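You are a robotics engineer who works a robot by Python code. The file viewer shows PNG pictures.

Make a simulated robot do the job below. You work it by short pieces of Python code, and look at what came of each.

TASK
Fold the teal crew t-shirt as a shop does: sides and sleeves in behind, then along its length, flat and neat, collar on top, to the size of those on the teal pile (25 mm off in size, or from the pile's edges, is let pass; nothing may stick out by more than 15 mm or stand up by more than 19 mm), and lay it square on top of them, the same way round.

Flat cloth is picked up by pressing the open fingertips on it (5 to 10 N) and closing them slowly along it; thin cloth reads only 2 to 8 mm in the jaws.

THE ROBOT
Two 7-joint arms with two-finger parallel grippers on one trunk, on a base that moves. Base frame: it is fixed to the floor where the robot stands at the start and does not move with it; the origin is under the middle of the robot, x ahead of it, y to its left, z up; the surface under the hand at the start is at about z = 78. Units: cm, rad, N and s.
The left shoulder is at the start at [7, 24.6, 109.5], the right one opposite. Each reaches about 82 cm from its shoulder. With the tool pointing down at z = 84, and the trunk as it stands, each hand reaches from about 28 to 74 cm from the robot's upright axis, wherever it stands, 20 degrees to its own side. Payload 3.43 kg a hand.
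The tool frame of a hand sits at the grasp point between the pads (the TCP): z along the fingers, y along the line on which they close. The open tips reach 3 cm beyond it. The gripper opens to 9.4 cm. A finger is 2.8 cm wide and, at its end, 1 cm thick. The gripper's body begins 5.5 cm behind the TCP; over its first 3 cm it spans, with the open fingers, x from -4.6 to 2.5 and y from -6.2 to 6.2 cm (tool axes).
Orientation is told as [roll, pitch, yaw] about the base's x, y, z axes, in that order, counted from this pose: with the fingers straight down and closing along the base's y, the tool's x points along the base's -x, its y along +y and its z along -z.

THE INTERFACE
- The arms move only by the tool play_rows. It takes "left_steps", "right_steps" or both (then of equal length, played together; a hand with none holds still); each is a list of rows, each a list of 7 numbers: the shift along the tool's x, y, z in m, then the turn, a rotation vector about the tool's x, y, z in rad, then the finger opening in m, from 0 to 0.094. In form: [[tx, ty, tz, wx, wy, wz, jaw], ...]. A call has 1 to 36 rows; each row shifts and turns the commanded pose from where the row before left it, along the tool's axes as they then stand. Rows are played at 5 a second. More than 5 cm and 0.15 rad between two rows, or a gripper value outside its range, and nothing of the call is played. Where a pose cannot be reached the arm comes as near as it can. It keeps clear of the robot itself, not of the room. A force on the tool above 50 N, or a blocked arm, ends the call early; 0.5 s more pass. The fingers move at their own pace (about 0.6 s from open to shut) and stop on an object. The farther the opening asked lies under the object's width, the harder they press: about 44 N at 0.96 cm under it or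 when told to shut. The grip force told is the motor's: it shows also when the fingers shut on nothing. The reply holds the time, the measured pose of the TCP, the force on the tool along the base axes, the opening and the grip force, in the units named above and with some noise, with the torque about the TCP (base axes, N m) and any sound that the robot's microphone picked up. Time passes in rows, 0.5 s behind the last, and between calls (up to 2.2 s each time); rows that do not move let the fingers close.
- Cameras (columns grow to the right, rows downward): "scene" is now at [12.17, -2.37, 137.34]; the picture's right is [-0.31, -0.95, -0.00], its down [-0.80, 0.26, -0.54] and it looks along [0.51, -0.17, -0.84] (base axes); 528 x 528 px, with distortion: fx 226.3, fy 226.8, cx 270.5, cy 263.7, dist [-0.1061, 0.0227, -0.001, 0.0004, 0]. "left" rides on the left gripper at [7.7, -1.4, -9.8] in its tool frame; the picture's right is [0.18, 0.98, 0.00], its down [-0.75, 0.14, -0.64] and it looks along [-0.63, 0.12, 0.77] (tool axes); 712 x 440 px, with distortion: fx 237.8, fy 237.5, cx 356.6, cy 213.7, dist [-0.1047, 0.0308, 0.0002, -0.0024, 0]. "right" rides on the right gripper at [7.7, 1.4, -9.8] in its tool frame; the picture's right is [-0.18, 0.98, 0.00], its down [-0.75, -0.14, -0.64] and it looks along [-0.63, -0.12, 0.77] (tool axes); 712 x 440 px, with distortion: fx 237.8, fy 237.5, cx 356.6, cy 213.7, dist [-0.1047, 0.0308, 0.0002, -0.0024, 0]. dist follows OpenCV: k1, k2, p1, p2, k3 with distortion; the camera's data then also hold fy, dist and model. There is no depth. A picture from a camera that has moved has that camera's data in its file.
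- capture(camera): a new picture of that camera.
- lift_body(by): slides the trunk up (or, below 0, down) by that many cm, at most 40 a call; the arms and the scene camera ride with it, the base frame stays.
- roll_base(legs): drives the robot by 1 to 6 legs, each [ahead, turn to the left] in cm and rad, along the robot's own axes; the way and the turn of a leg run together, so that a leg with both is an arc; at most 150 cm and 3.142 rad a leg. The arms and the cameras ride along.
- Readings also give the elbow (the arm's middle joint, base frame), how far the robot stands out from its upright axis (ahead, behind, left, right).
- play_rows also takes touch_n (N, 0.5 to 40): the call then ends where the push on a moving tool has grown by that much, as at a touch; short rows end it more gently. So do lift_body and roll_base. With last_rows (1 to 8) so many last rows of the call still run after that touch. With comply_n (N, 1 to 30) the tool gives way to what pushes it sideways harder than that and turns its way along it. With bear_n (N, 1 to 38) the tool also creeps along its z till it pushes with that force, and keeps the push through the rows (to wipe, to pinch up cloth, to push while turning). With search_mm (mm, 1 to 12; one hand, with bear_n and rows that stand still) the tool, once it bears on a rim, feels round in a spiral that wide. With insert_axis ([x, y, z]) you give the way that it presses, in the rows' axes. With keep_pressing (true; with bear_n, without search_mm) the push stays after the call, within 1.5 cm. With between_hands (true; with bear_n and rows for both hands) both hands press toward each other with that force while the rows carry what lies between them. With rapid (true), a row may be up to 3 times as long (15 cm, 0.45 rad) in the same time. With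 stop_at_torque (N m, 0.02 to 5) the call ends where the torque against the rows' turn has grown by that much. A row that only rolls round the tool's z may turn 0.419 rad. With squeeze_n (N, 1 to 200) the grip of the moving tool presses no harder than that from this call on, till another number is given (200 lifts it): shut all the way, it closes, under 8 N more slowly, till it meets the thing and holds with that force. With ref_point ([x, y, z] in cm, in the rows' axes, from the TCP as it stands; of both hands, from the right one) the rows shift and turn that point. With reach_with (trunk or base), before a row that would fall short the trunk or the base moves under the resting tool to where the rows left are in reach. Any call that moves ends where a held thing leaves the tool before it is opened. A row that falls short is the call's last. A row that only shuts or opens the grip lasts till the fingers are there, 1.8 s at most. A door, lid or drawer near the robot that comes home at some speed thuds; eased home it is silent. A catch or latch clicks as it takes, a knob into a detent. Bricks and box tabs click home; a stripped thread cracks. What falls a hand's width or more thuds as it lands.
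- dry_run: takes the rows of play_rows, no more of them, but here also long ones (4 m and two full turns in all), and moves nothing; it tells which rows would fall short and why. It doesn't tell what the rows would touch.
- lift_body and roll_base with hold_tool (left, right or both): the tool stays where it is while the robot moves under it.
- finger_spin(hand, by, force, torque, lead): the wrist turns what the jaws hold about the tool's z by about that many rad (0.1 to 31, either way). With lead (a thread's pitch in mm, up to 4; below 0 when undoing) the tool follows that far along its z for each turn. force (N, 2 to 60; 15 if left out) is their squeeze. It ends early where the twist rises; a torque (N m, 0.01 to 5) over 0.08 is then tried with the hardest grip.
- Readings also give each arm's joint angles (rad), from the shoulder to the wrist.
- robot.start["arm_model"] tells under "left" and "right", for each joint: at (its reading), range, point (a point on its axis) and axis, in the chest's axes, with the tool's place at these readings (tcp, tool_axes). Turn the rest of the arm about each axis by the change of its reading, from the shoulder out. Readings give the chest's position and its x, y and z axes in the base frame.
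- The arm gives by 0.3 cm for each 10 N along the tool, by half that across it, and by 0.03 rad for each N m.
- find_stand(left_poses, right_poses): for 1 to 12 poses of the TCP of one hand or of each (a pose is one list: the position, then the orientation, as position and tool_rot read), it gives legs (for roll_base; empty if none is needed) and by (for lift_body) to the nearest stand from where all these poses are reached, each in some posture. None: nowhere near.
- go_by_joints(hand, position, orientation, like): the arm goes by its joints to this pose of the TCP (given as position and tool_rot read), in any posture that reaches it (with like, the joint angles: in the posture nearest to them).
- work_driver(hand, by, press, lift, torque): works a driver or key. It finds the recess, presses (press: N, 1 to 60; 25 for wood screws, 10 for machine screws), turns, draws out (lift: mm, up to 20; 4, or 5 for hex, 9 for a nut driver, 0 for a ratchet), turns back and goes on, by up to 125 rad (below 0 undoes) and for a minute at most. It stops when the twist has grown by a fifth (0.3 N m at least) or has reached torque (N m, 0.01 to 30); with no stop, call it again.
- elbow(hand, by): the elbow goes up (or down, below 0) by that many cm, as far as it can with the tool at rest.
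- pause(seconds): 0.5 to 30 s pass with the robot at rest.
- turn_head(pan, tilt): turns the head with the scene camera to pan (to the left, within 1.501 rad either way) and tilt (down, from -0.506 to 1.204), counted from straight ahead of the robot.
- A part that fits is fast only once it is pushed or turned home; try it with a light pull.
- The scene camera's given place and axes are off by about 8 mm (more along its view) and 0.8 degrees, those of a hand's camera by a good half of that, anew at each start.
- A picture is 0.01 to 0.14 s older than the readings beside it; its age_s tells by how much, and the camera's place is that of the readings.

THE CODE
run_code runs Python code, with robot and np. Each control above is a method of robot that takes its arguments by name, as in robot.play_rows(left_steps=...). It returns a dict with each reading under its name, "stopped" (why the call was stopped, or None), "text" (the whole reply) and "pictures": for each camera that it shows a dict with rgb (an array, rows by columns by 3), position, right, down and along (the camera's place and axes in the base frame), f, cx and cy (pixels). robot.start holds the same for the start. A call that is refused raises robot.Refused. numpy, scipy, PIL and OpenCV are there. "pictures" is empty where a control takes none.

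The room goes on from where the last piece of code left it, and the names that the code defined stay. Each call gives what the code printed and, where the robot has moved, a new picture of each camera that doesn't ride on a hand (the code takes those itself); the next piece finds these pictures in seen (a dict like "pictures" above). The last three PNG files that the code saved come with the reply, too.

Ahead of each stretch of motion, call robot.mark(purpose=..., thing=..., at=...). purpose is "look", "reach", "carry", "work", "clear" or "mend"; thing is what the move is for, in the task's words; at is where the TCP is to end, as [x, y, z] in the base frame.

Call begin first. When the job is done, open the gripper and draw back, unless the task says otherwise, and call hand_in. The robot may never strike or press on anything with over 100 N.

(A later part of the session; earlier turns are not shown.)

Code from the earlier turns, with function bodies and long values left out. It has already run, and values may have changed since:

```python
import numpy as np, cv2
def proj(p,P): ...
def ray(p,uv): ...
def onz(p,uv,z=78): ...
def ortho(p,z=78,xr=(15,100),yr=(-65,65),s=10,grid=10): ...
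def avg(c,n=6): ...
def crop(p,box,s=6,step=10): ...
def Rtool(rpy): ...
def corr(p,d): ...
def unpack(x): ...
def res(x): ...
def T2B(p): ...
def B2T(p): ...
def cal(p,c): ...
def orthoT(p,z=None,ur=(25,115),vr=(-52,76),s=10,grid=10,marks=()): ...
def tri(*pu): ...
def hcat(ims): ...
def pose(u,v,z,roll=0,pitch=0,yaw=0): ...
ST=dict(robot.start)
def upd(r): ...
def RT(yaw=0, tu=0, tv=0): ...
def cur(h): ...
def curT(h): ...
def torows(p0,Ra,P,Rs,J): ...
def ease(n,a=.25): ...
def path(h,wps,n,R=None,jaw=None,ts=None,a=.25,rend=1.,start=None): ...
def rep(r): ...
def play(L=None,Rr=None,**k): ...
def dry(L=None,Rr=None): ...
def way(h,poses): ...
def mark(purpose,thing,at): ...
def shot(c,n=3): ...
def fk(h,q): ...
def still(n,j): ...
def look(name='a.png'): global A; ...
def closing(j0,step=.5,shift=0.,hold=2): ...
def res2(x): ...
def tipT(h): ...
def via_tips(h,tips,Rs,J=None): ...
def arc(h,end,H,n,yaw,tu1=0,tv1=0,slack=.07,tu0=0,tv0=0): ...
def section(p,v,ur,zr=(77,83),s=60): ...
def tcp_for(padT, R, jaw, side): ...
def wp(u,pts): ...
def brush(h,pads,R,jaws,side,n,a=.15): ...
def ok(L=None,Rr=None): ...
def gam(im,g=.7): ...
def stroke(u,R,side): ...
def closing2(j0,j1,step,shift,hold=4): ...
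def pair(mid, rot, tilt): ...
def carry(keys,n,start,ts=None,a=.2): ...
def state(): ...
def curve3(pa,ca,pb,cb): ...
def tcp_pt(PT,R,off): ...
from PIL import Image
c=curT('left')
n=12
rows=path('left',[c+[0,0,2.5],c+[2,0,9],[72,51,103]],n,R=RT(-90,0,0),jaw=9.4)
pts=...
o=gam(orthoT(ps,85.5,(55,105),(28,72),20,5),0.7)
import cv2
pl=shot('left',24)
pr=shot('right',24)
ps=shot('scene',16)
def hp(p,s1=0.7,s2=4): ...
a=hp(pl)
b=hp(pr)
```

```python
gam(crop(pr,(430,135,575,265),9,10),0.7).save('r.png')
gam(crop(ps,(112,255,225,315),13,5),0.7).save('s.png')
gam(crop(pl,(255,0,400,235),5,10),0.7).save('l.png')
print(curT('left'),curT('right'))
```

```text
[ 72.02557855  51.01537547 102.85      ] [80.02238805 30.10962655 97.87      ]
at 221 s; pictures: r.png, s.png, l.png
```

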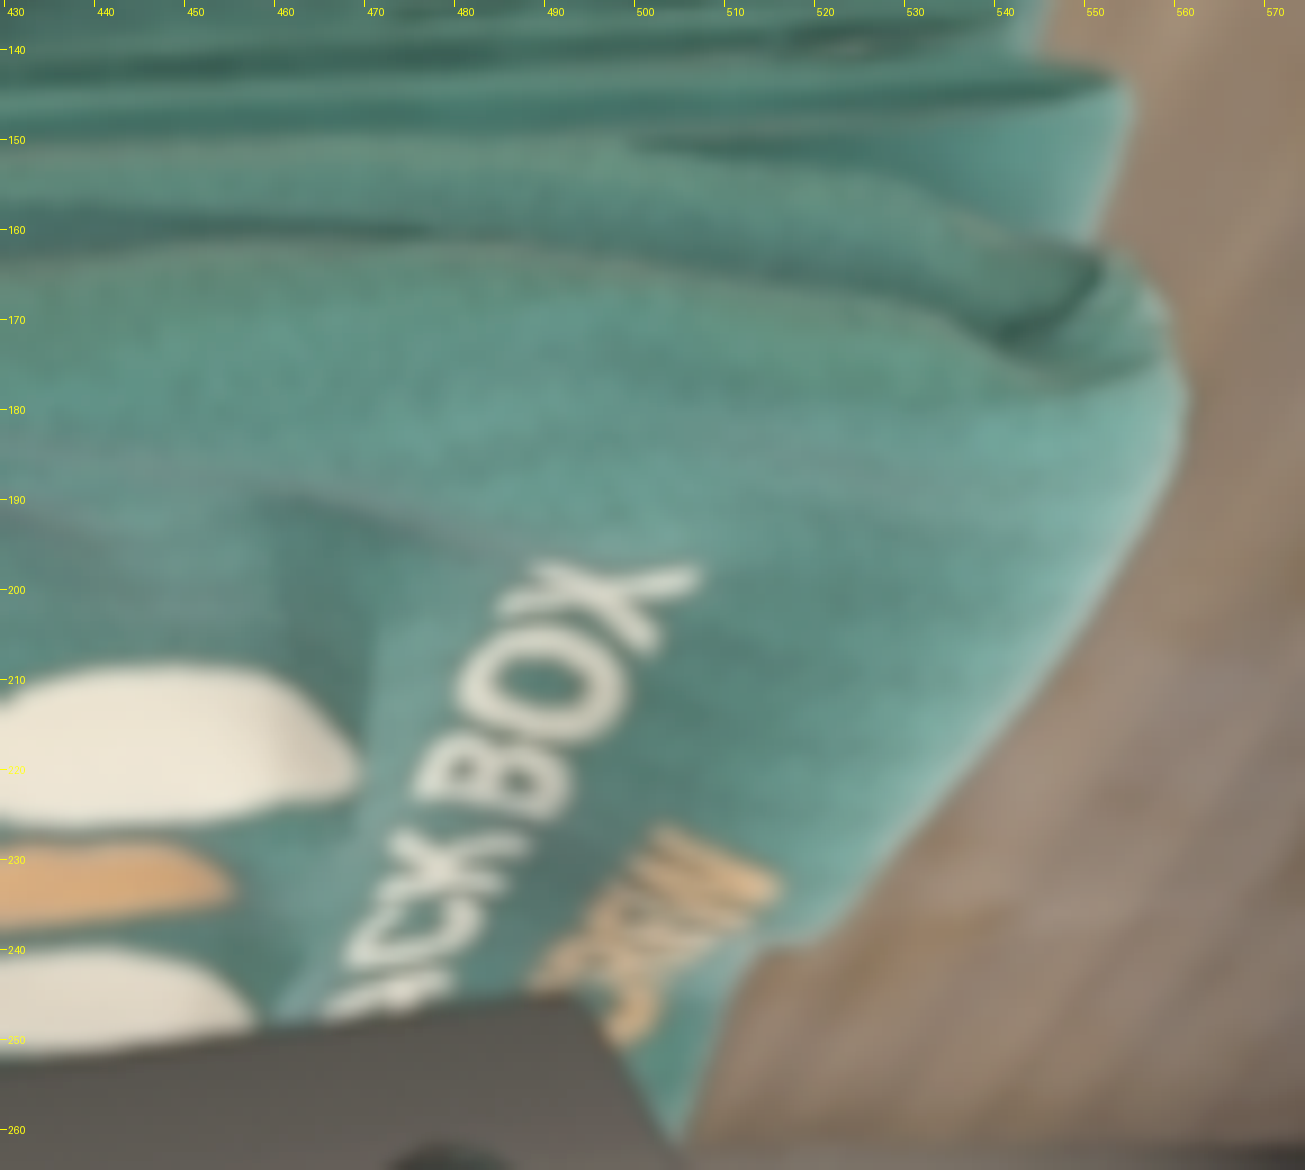

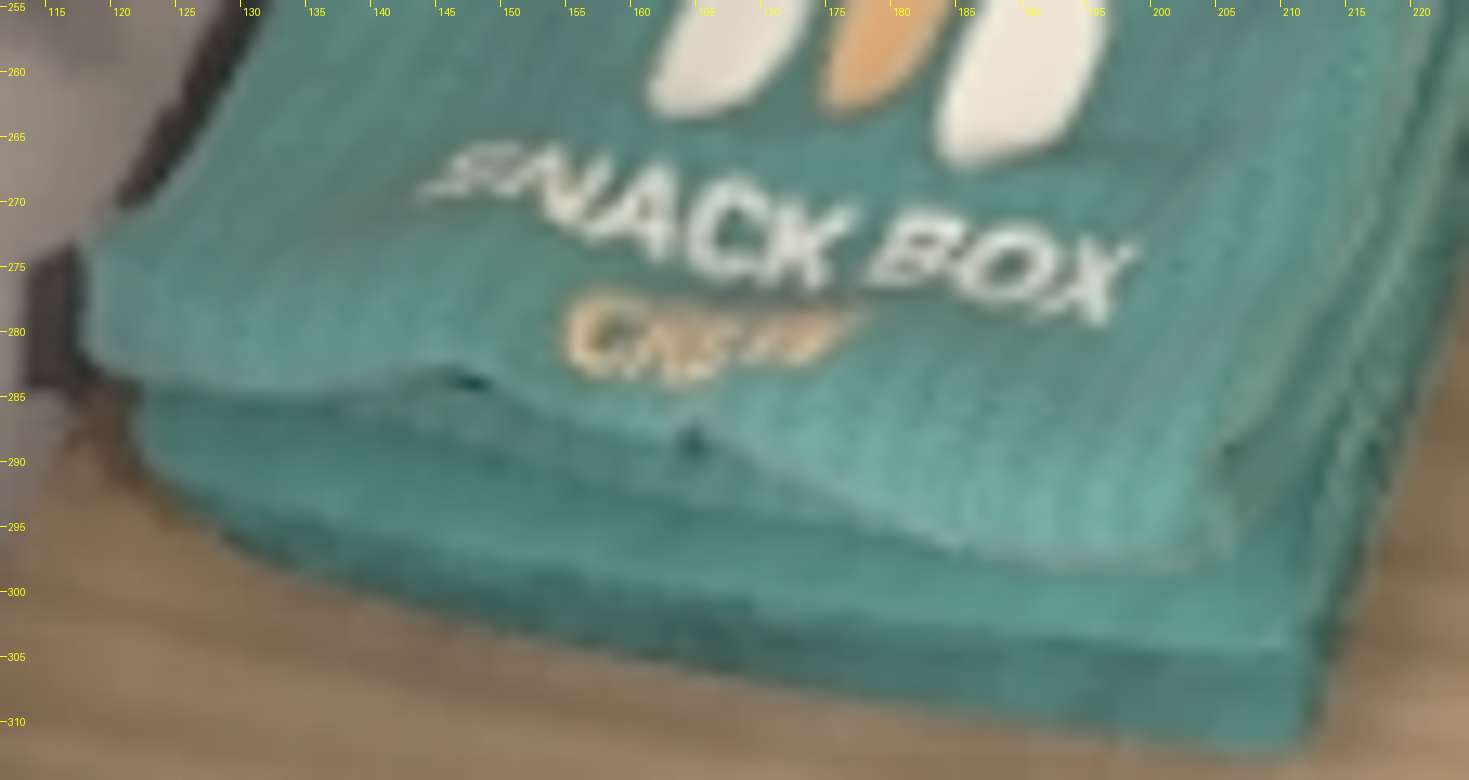

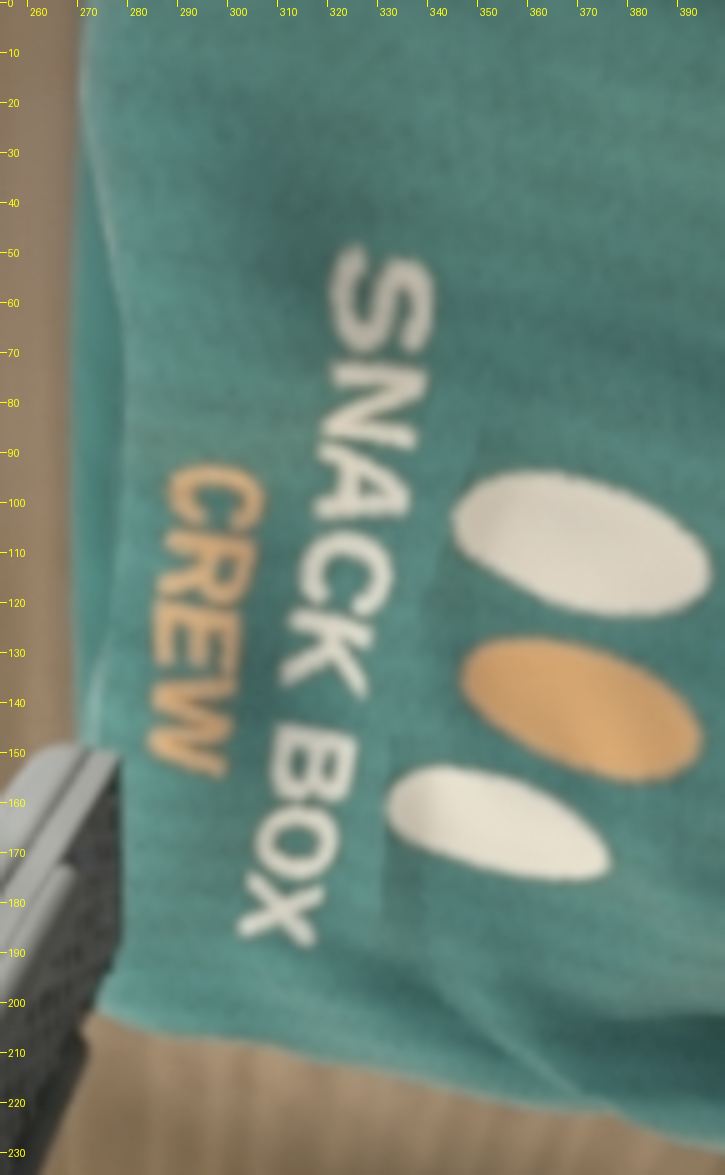

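```python
pts={'Wbot':((pl,(285,147)),(pr,(515,233.5)),(ps,(174.5,282))),
 'Wtop':((pl,(299,153.5)),(pr,(503.5,227)),(ps,(177,279))),
 'Sbot':((pl,(322,53)),(ps,(144.5,269))),
 'Stop':((pl,(339,58)),(ps,(149,266.3))),
 'Xbot':((pl,(303,185)),(pr,(506.5,198.5)),(ps,(196,278.8))),
 'Xtop':((pl,(317,187.5)),(pr,(489,198)),(ps,(198.3,273.8))),
 'loop':((pr,(548,178)),(ps,(205,290))),
 'loopN':((pr,(559,174)),(ps,(204,296.5))),
 'loopB':((pr,(552,163)),(ps,(206.5,297))),
 'notch':((pr,(513,240.5)),(ps,(165,288))),
}
for k,v in pts.items():
    print(k,tri(*v))
# ray of silhouettes: height against u/v
def along(p,uv,zs=(85,86,87,88)):
    return [tuple(B2T(onz(p,uv,z))[0][:2].round(1)) for z in zs]
for uv in [(561,180),(552,200),(540,215),(528,230),(520,239)]: print('pr',uv,[tuple(map(float,x)) for x in along(pr,uv)])
for uv in [(118,274),(118,281),(123,284),(133,285),(145,283),(185,297),(195,298.5)]: print('ps',uv,[tuple(map(float,x)) for x in along(ps,uv)])
for uv in [(272,0),(271,18),(275,40),(279,65),(279,100),(276,125),(272,145)]: print('pl',uv,[tuple(map(float,x)) for x in along(pl,uv)])
```

```text
Wbot (array([64.78, 46.31, 87.37]), [np.float64(1.7), np.float64(0.8), np.float64(0.8)])
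Wtop (array([66.14, 45.81, 86.92]), [np.float64(1.5), np.float64(1.2), np.float64(1.0)])
Sbot (array([67.89, 56.56, 86.76]), [np.float64(0.7), np.float64(0.2)])
Stop (array([69.46, 56.34, 85.75]), [np.float64(0.2), np.float64(0.1)])
Xbot (array([66.89, 41.01, 86.59]), [np.float64(0.5), np.float64(0.9), np.float64(0.3)])
Xtop (array([68.69, 40.94, 86.42]), [np.float64(1.0), np.float64(1.2), np.float64(0.7)])
loop (array([63.88, 37.68, 87.02]), [np.float64(0.6), np.float64(0.2)])
loopN (array([62.47, 37.82, 86.23]), [np.float64(1.4), np.float64(0.5)])
loopB (array([62.85, 37.49, 85.02]), [np.float64(0.0), np.float64(0.0)])
notch (array([63.76, 49.25, 86.04]), [np.float64(3.0), np.float64(1.6)])
pr (561, 180) [(61.1, 39.9), (61.8, 39.0), (62.5, 38.1), (63.3, 37.2)]
pr (552, 200) [(60.9, 43.1), (61.6, 42.0), (62.4, 41.0), (63.1, 39.9)]
pr (540, 215) [(61.3, 45.8), (62.0, 44.6), (62.8, 43.4), (63.5, 42.2)]
pr (528, 230) [(61.8, 48.9), (62.5, 47.6), (63.2, 46.2), (63.9, 44.9)]
pr (520, 239) [(62.3, 51.0), (63.0, 49.6), (63.6, 48.2), (64.3, 46.7)]
ps (118, 274) [(66.3, 65.3), (65.8, 64.4), (65.3, 63.5), (64.8, 62.5)]
ps (118, 281) [(64.1, 64.1), (63.7, 63.2), (63.3, 62.4), (62.8, 61.5)]
ps (123, 284) [(63.4, 62.2), (63.0, 61.3), (62.6, 60.4), (62.2, 59.6)]
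ps (133, 285) [(63.5, 59.0), (63.1, 58.2), (62.7, 57.4), (62.3, 56.6)]
ps (145, 283) [(64.6, 55.8), (64.2, 55.0), (63.7, 54.3), (63.3, 53.6)]
ps (185, 297) [(62.1, 43.1), (61.7, 42.6), (61.3, 42.2), (60.9, 41.7)]
ps (195, 298.5) [(62.1, 40.4), (61.7, 39.9), (61.3, 39.5), (60.9, 39.1)]
pl (272, 0) [(62.6, 60.0), (62.9, 59.9), (63.2, 59.9), (63.5, 59.9)]
pl (271, 18) [(62.5, 58.6), (62.8, 58.6), (63.1, 58.6), (63.4, 58.6)]
pl (275, 40) [(62.9, 56.8), (63.1, 56.9), (63.4, 57.0), (63.7, 57.0)]
pl (279, 65) [(63.3, 54.6), (63.5, 54.7), (63.8, 54.9), (64.1, 55.1)]
pl (279, 100) [(63.3, 50.9), (63.6, 51.2), (63.8, 51.5), (64.1, 51.8)]
pl (276, 125) [(62.9, 47.9), (63.2, 48.3), (63.5, 48.7), (63.8, 49.1)]
pl (272, 145) [(62.4, 45.2), (62.7, 45.7), (63.0, 46.2), (63.3, 46.7)]
at 221 s; pictures: none, as the robot has not moved
```

```python
def sweep_rows(n=12,j1=9.4):
    Js=np.linspace(0,j1,n+1)
    return [[0,-(Js[i+1]-Js[i])/200,0,0,0,0,Js[i+1]/100] for i in range(n)]
Rb=RT(-90,-7,0)
pad=[70.4,45.2,85.0]
tg=tcp_for(pad,Rb,0,1)
n=12
J=list(np.clip(np.linspace(8,-4,n),0,9.4))
rows=path('left',[tg+[0.3,1.0,7],tg+[0,0,1.2]],n,R=Rb,jaw=J,rend=0.8)
if ok(rows):
    mark('mend','teal crew t-shirt',list(tg))
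    r=play(rows)
    rows=path('left',[tg+[0,0,-0.3]],8,jaw=0.0,a=0.1)
    r=play(rows,touch_n=3)
    print(tipT('left'))
pl=shot('left',3)
gam(crop(pl,(130,20,560,280),3,20),0.75).save('l.png')
```

```text
every row is in reach
t 223.8 stopped: None
  left T [70.78 45.23 89.19] rot [-0.12   0.002 -1.744] F [ 0.9  3.6 -0.5] w 0.0 g 34.1 elb [ 46.  49. 128.] q [ 2.3   0.04  0.46  1.56 -0.14 -1.16 -1.09]
  right T [80.01 30.12 97.87] rot [-0.173 -0.14   1.395] F [-1.9  0.7  0.3] w 0.0 g 32.6 elb [ 75.  -5. 108.] q [ 1.44  0.51  1.9   1.7  -1.11 -2.12  0.73]
  base T [28.9 14.2] head 25.3 chest z 110.23
t 226.2 stopped: stopped in row 8 (left hand): the force on the tool changed by as much as was asked; the commanded pose now lies on the row's line, as far along as the tool got
  left T [70.83 45.25 87.86] rot [-0.119  0.002 -1.744] F [-0.3  1.3  2. ] w 0.0 g 34.0 elb [ 46.  49. 127.] q [ 2.27  0.03  0.46  1.55 -0.16 -1.13 -1.09]
  right T [80.   30.11 97.87] rot [-0.173 -0.14   1.395] F [-1.5  0.8  0.7] w 0.0 g 32.6 elb [ 75.  -5. 108.] q [ 1.44  0.51  1.9   1.7  -1.11 -2.12  0.73]
  base T [28.9 14.2] head 25.3 chest z 110.23
[70.47308528 45.25960496 84.8812224 ]
at 226 s; pictures: scene, l.png
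```

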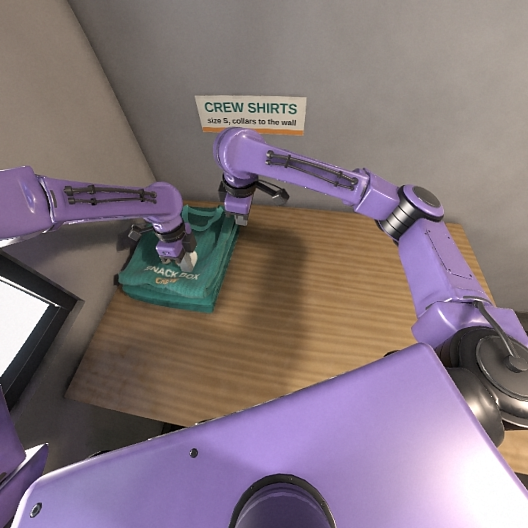

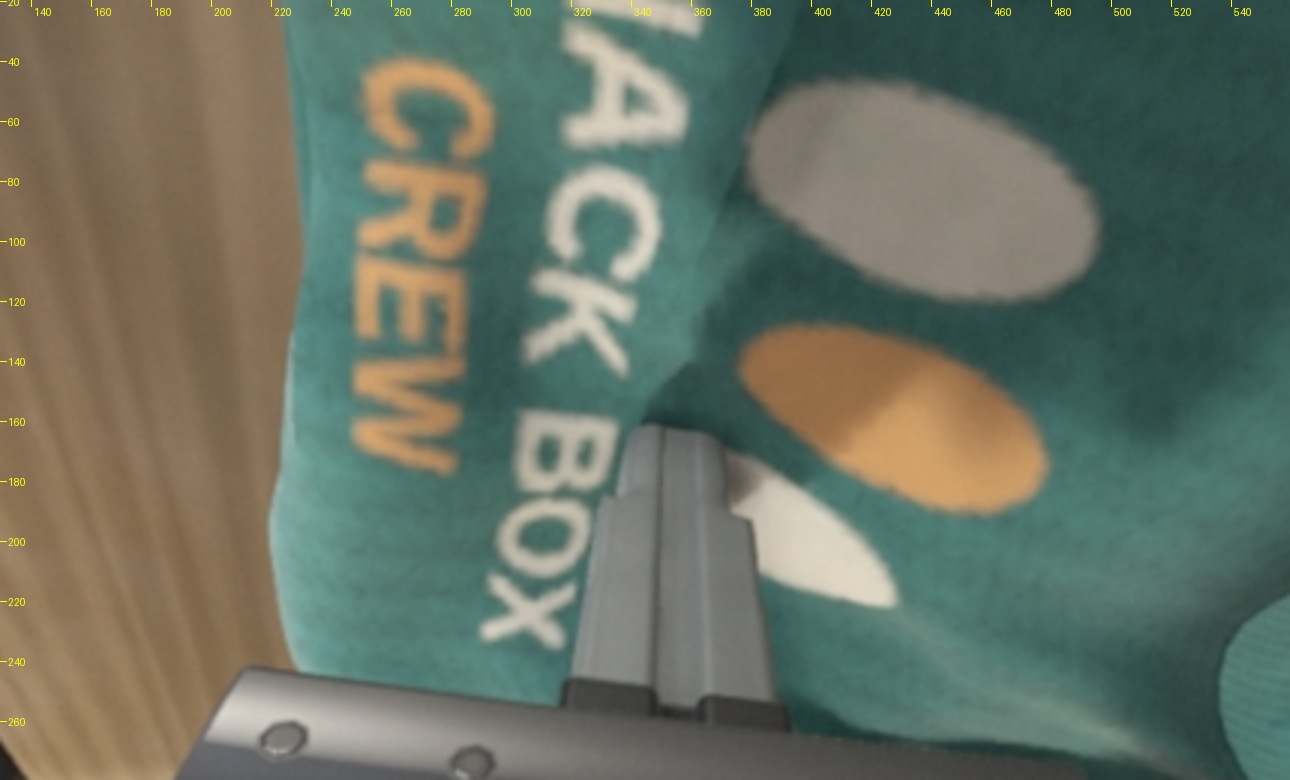

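```python
mark('mend','teal crew t-shirt',list(tcp_for([70.47,45.26,84.88],Rb,9.4,1)))
r=play(sweep_rows(12))
pl=shot('left',4); pr=shot('right',4); ps=shot('scene',4)
gam(crop(pl,(130,0,560,280),3,20),0.75).save('l.png')
gam(crop(pr,(430,135,600,265),7,10),0.7).save('r.png')
gam(crop(ps,(110,190,250,320),8,10),0.75).save('s.png')
```

```text
t 229.1 stopped: None
  left T [66.21 45.24 88.45] rot [-0.119 -0.003 -1.744] F [1.1 0.9 0.6] w 9.4 g 0.1 elb [ 44.  49. 130.] q [ 2.4   0.09  0.43  1.77 -0.21 -1.03 -1.09]
  right T [80.01 30.1  97.87] rot [-0.173 -0.14   1.395] F [-1.1  0.8  0.1] w 0.0 g 32.2 elb [ 75.  -5. 108.] q [ 1.44  0.51  1.9   1.7  -1.11 -2.12  0.73]
  base T [28.9 14.2] head 25.2 chest z 110.23
at 229 s; pictures: scene, l.png, r.png, s.png
```

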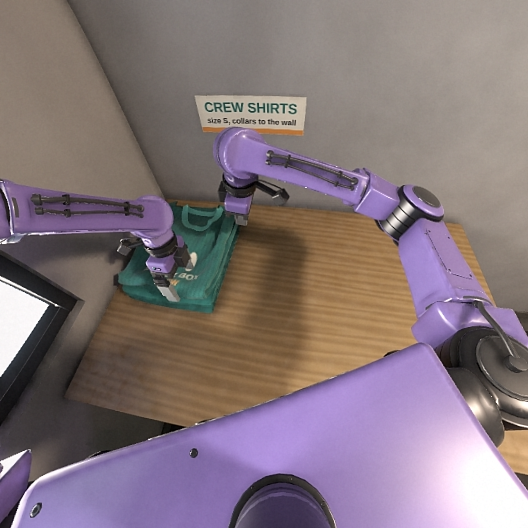

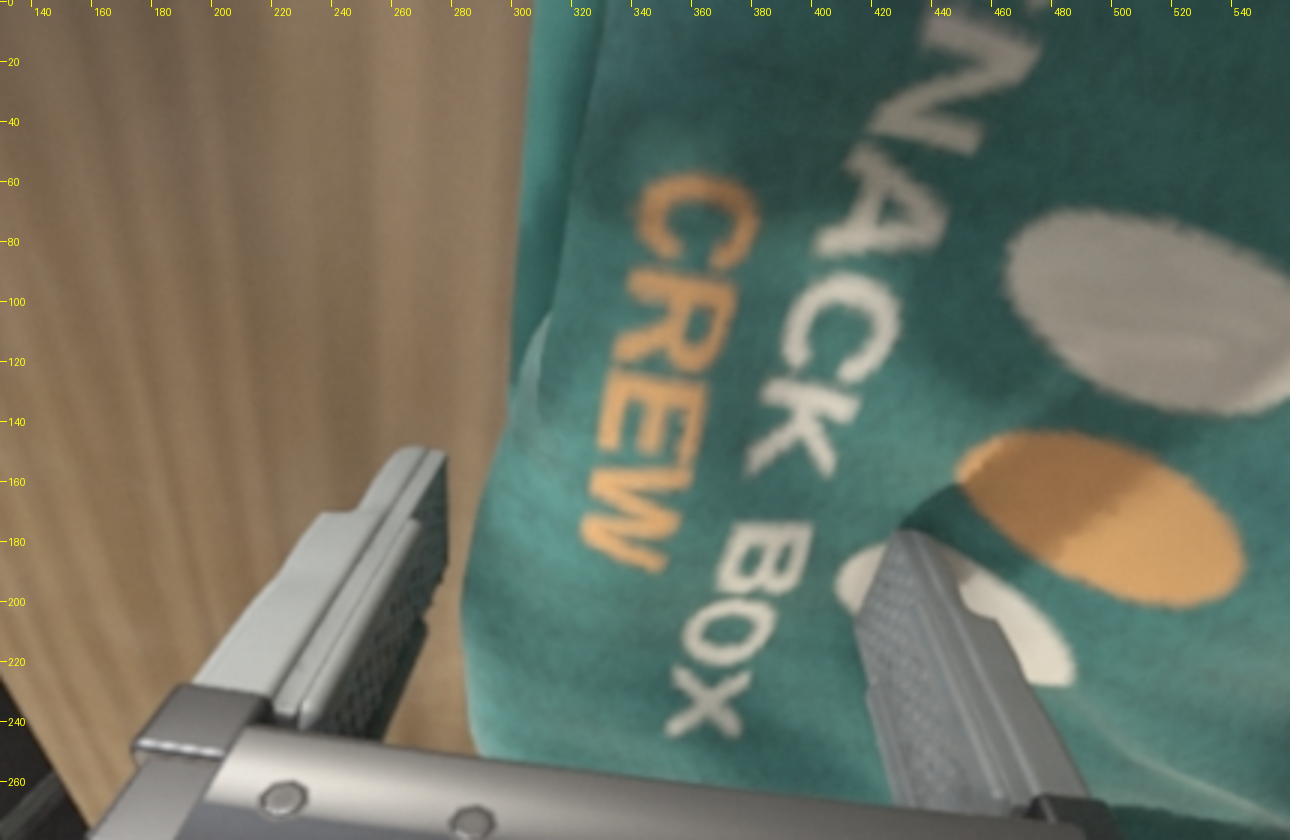

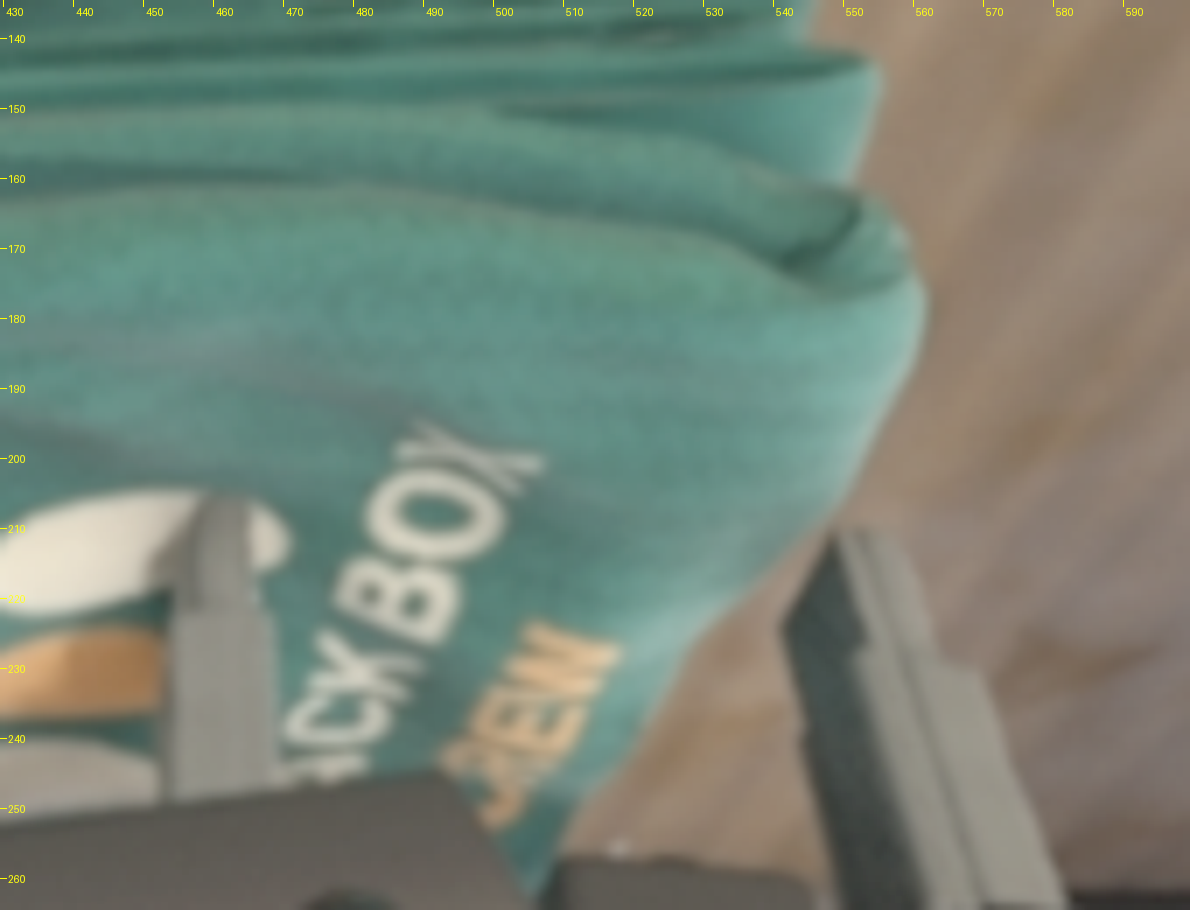

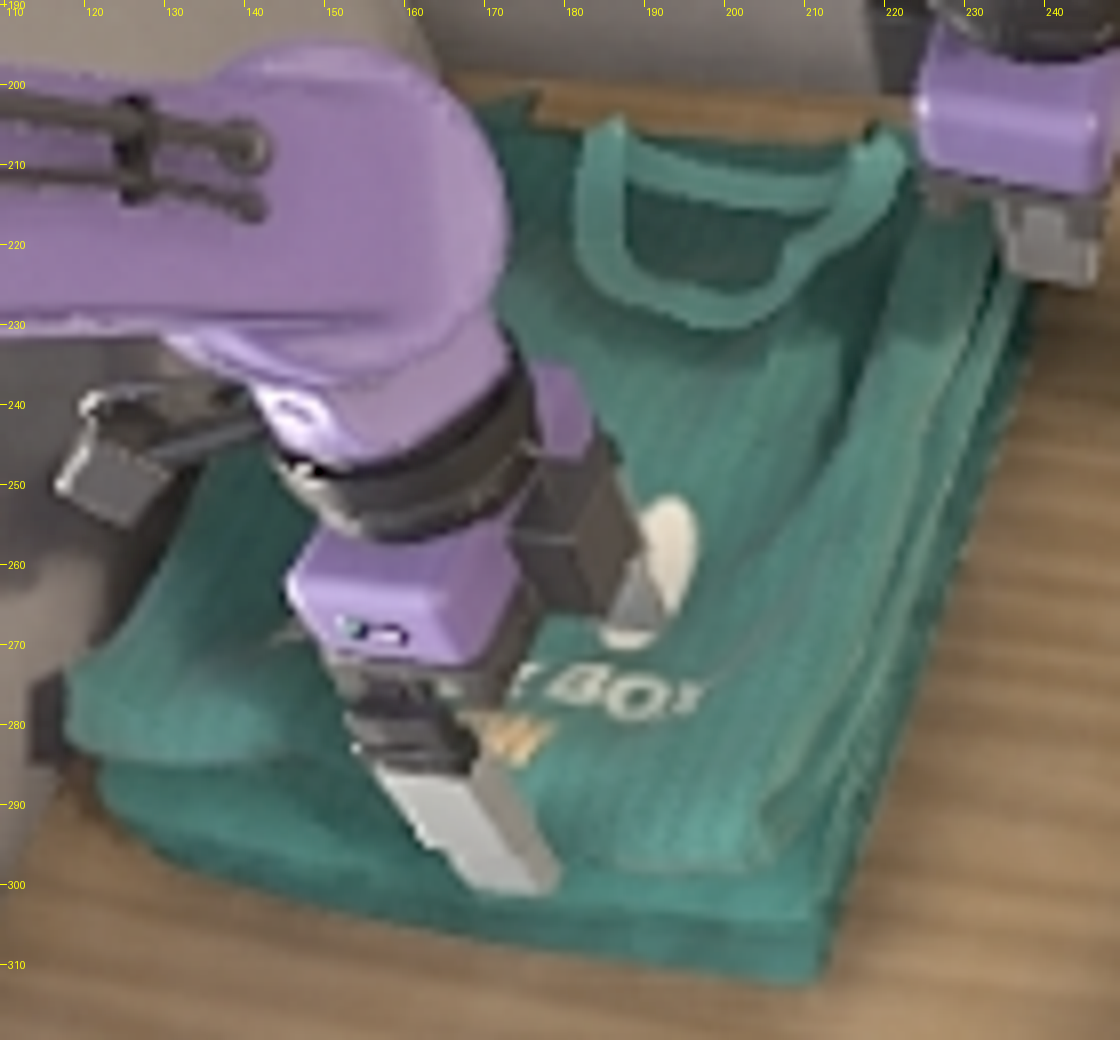

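```python
pad=[70.8,57.0,85.2]
tg=tcp_for(pad,Rb,0,1)
c=curT('left')
n=14
J=[9.4,9.4,9.4]+list(np.clip(np.linspace(8,-3,n-3),0,9.4))
rows=path('left',[c+[0,0,2.6],[68.7,50.5,93.2],tg+[0,-0.3,3.8],tg+[0,0,2.0]],n,jaw=J)
if ok(rows):
    mark('mend','teal crew t-shirt',list(tg))
    r=play(rows)
    print('elbow T',B2T(np.array(ST['left_elbow'],float)))
pl=shot('left',4); pr=shot('right',4); ps=shot('scene',4)
gam(crop(pl,(130,0,560,280),3,20),0.75).save('l.png')
gam(crop(pr,(430,135,600,265),7,10),0.7).save('r.png')
gam(crop(ps,(110,190,250,320),8,10),0.75).save('s.png')
```

```text
every row is in reach
t 232.5 stopped: None
  left T [71.09 57.05 90.19] rot [-0.121  0.    -1.744] F [ 0.2  0.1 -0.3] w 0.0 g 34.0 elb [ 44.  54. 126.] q [ 2.24  0.21  0.37  1.39 -0.16 -1.29 -1.27]
  right T [80.02 30.12 97.87] rot [-0.173 -0.14   1.395] F [-1.3  0.7 -0.3] w 0.0 g 32.7 elb [ 75.  -5. 108.] q [ 1.44  0.51  1.9   1.7  -1.11 -2.12  0.73]
  base T [28.9 14.2] head 25.3 chest z 110.23
elbow T [ 44.39681968  53.84312772 125.7       ]
at 233 s; pictures: scene, l.png, r.png, s.png
```

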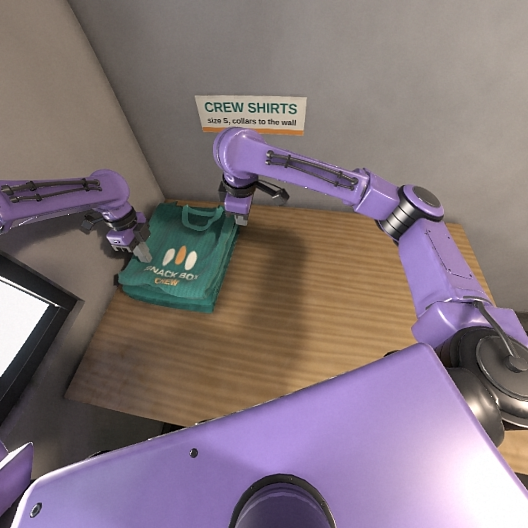

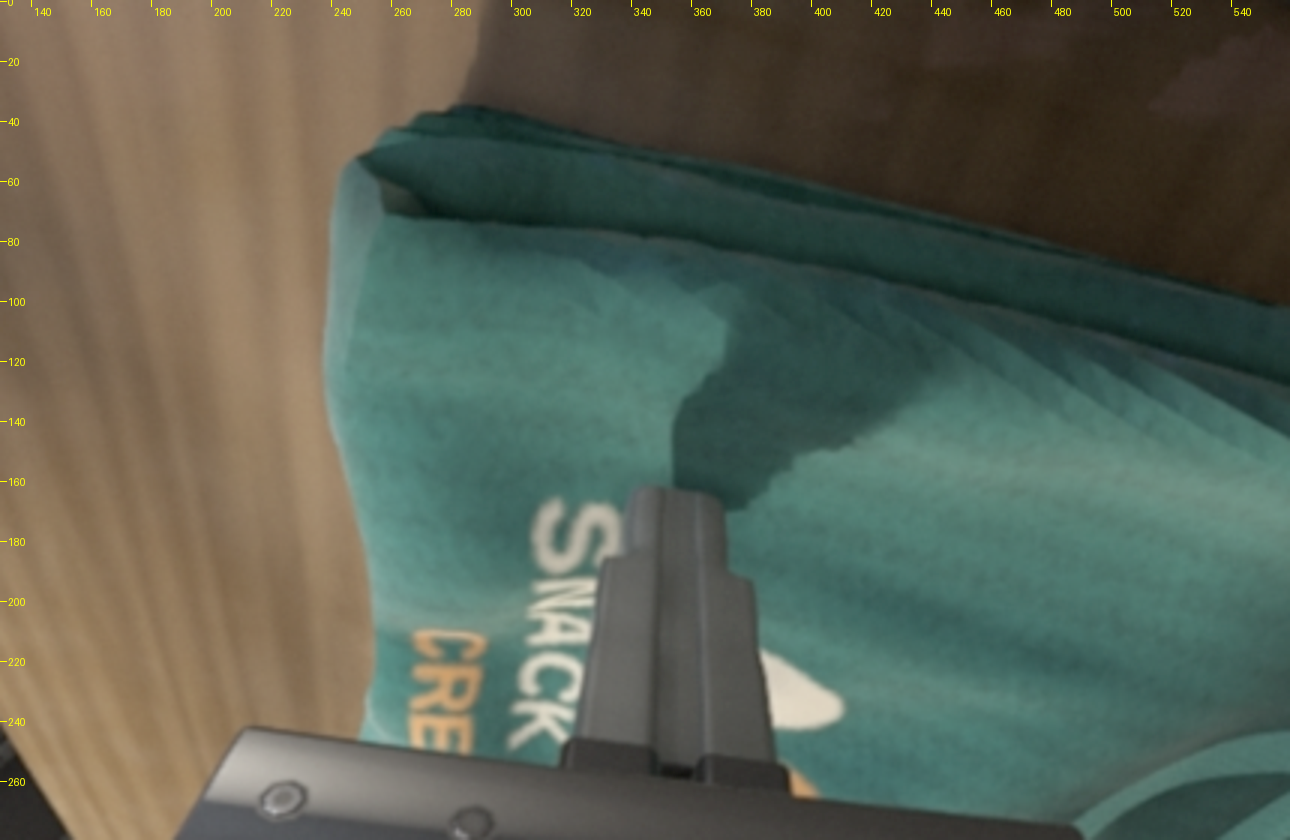

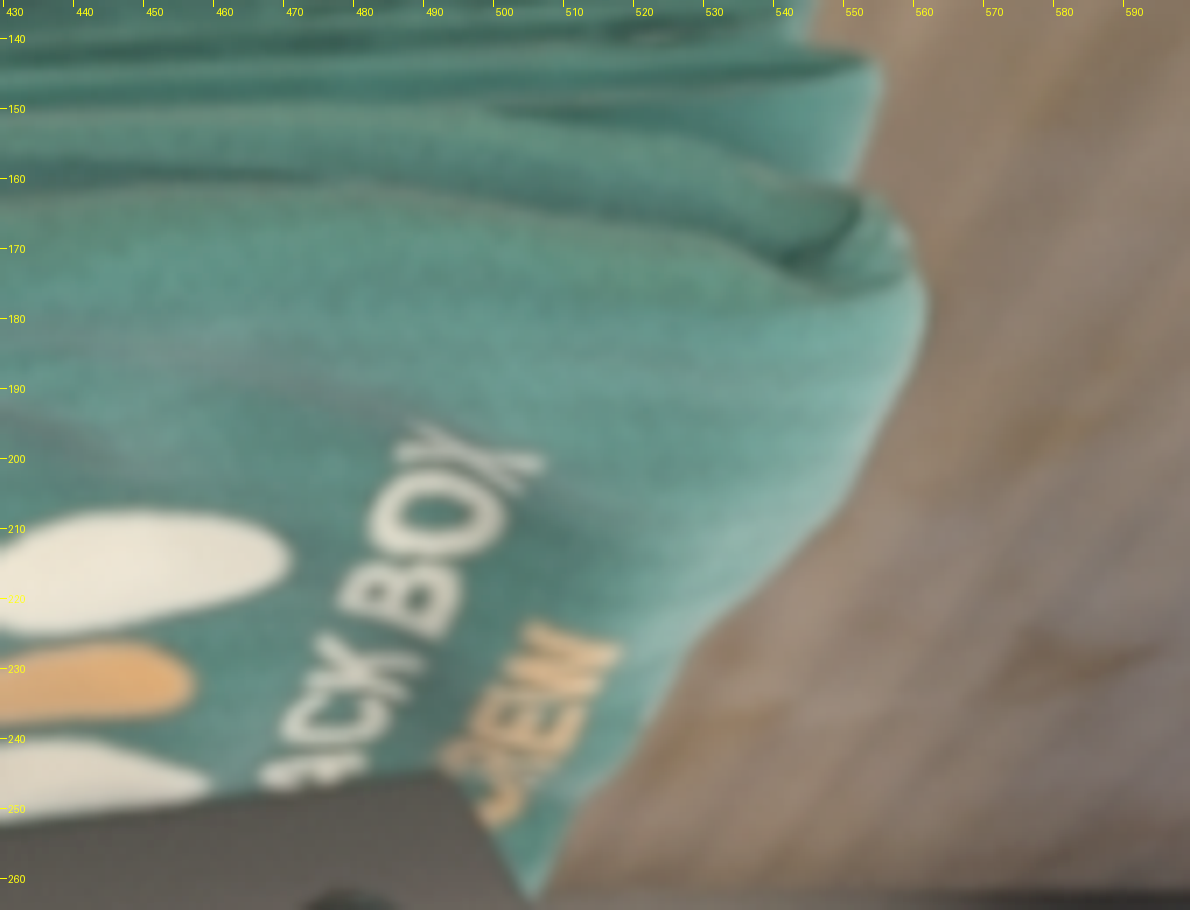

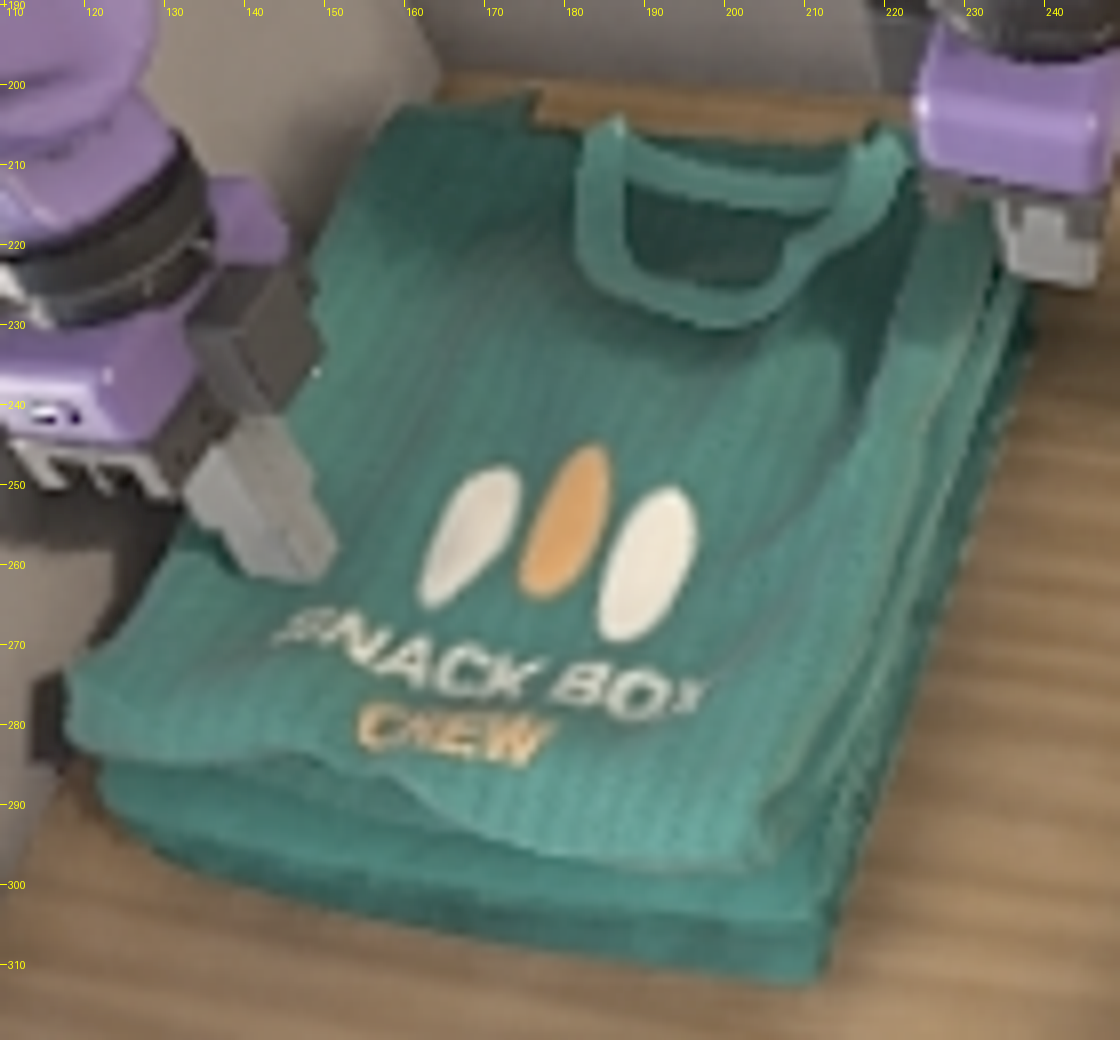

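```python
rows=path('left',[tg+[0,0,-0.6]],9,jaw=0.0,a=0.1)
r=play(rows,touch_n=3)
tp=tipT('left'); print(tp)
if r['stopped'] or tp[2]<85.0:
    mark('mend','teal crew t-shirt',list(tcp_for(tp,Rb,9.4,1)))
    r=play(sweep_rows(12))
pl=shot('left',4); pr=shot('right',4); ps=shot('scene',4)
gam(crop(pl,(130,0,560,280),3,20),0.75).save('l.png')
gam(crop(ps,(110,190,250,320),8,10),0.75).save('s.png')
```

```text
t 235.0 stopped: stopped in row 9 (left hand): the force on the tool changed by as much as was asked; the commanded pose now lies on the row's line, as far along as the tool got
  left T [71.13 56.95 87.92] rot [-0.121  0.    -1.744] F [-1.   0.4  1.9] w 0.0 g 33.9 elb [ 45.  54. 125.] q [ 2.19  0.2   0.36  1.38 -0.18 -1.24 -1.28]
  right T [79.99 30.1  97.87] rot [-0.173 -0.14   1.395] F [-1.3  0.9  0.6] w 0.0 g 32.6 elb [ 75.  -5. 108.] q [ 1.44  0.51  1.9   1.7  -1.11 -2.12  0.73]
  base T [28.9 14.2] head 25.3 chest z 110.23
[70.76887921 56.95005632 84.94193472]
t 238.0 stopped: None
  left T [66.52 56.93 88.51] rot [-0.115  0.    -1.744] F [ 1.1 -0.1  1.1] w 9.36 g 0.3 elb [ 42.  55. 128.] q [ 2.33  0.27  0.31  1.62 -0.26 -1.13 -1.28]
  right T [80.01 30.1  97.87] rot [-0.173 -0.14   1.395] F [-1.2  0.6  1. ] w 0.0 g 32.5 elb [ 75.  -5. 108.] q [ 1.44  0.51  1.9   1.7  -1.11 -2.12  0.73]
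  base T [28.9 14.2] head 25.2 chest z 110.23
at 238 s; pictures: scene, l.png, s.png
```

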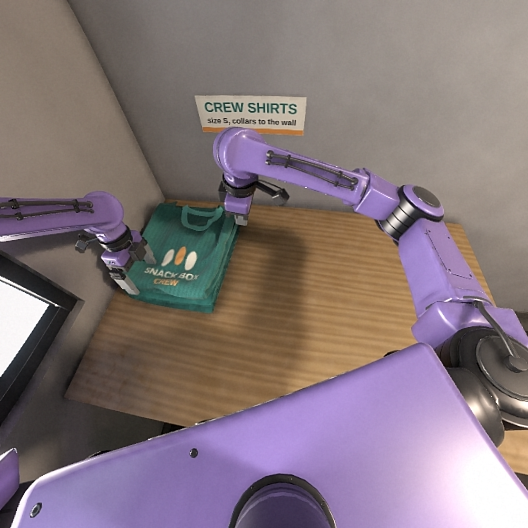

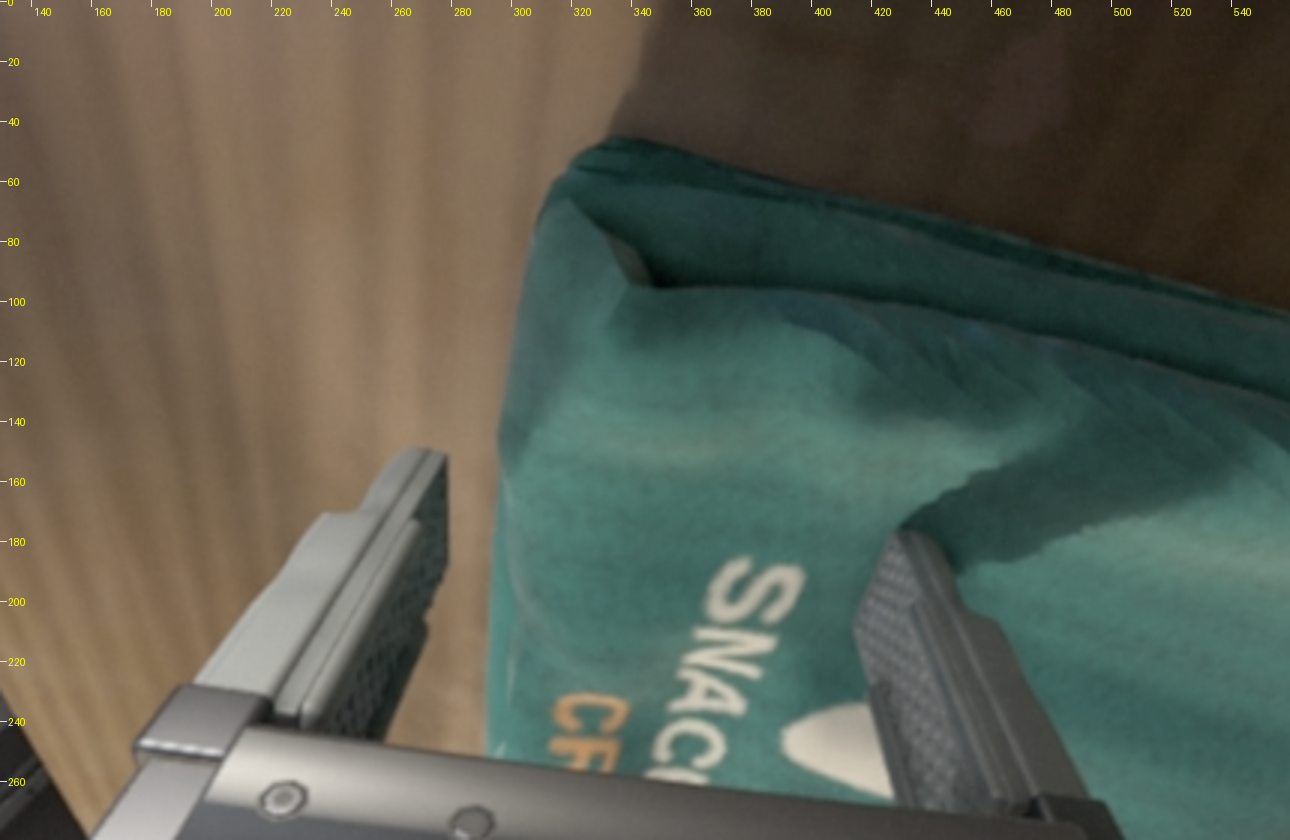

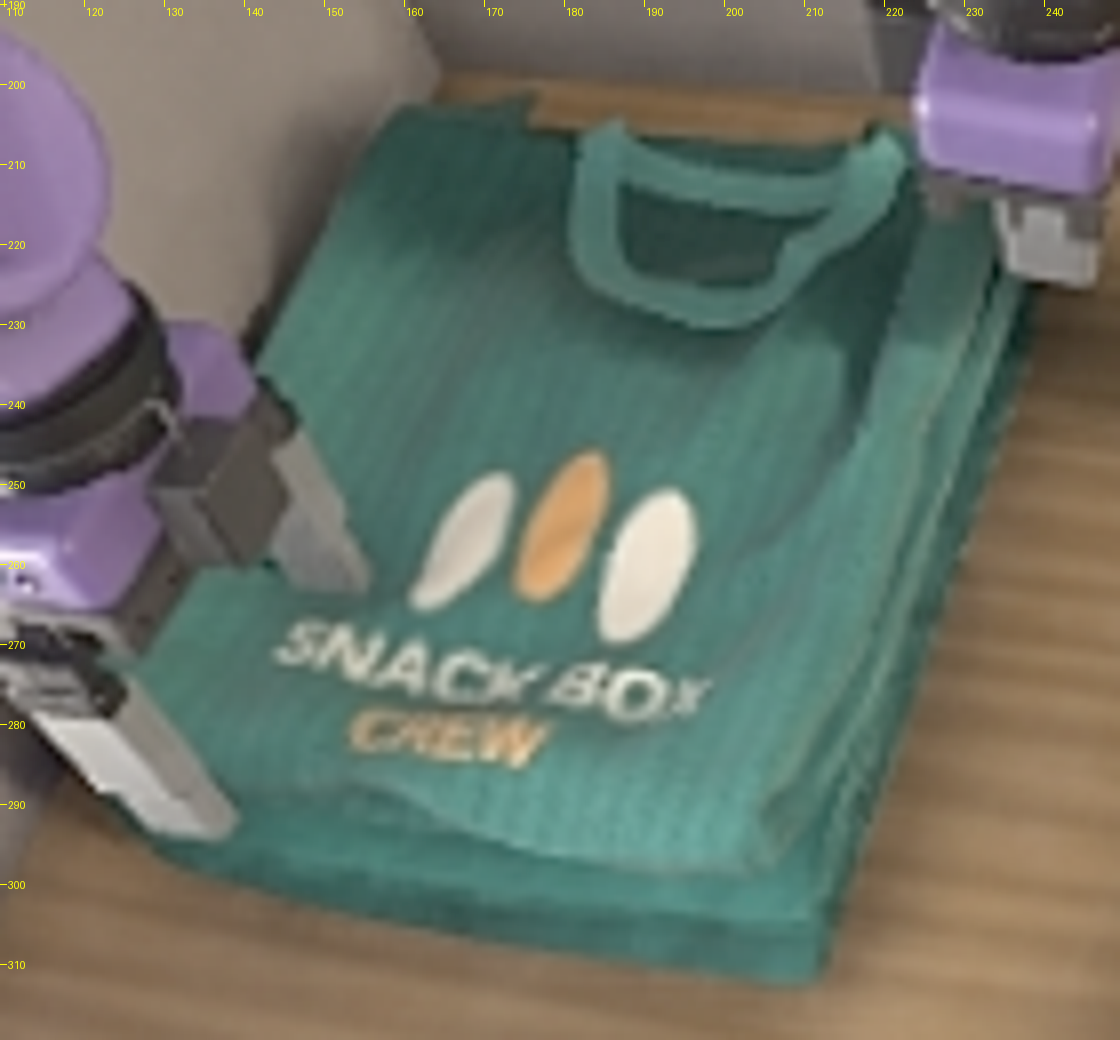

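```python
c=curT('left')
n=14
rows=path('left',[c+[0,0,2.6],c+[3,0,8],[81,56.5,102]],n,R=RT(-90,8,-6),jaw=9.4)
if ok(rows):
    mark('mend','teal crew t-shirt',[81,56.5,102])
    r=play(rows)
pl=shot('left',8); pr=shot('right',8); ps=shot('scene',8)
print(B2T(pl['position']))
gam(Image.fromarray(pl['rgb']).resize((1424,880),Image.LANCZOS),0.7).save('l.png')
gam(orthoT(pl,85.0,(55,105),(28,72),20,5),0.65).save('o1.png')
gam(crop(ps,(110,190,250,320),8,10),0.75).save('s.png')
```

```text
every row is in reach
t 241.5 stopped: None
  left T [ 81.07  56.53 101.85] rot [ 0.136 -0.105 -1.742] F [-0.4  0.3 -0.1] w 9.36 g 0.1 elb [ 46.  53. 125.] q [ 2.2   0.17  0.51  0.96  0.04 -1.47 -1.3 ]
  right T [80.01 30.12 97.87] rot [-0.173 -0.14   1.395] F [-0.7 -0.   0.8] w 0.0 g 32.4 elb [ 75.  -5. 108.] q [ 1.44  0.51  1.9   1.7  -1.11 -2.12  0.73]
  base T [28.9 14.2] head 25.3 chest z 110.23
[ 78.55698622  65.78915563 111.00357173]
at 241 s; pictures: scene, l.png, o1.png, s.png
```

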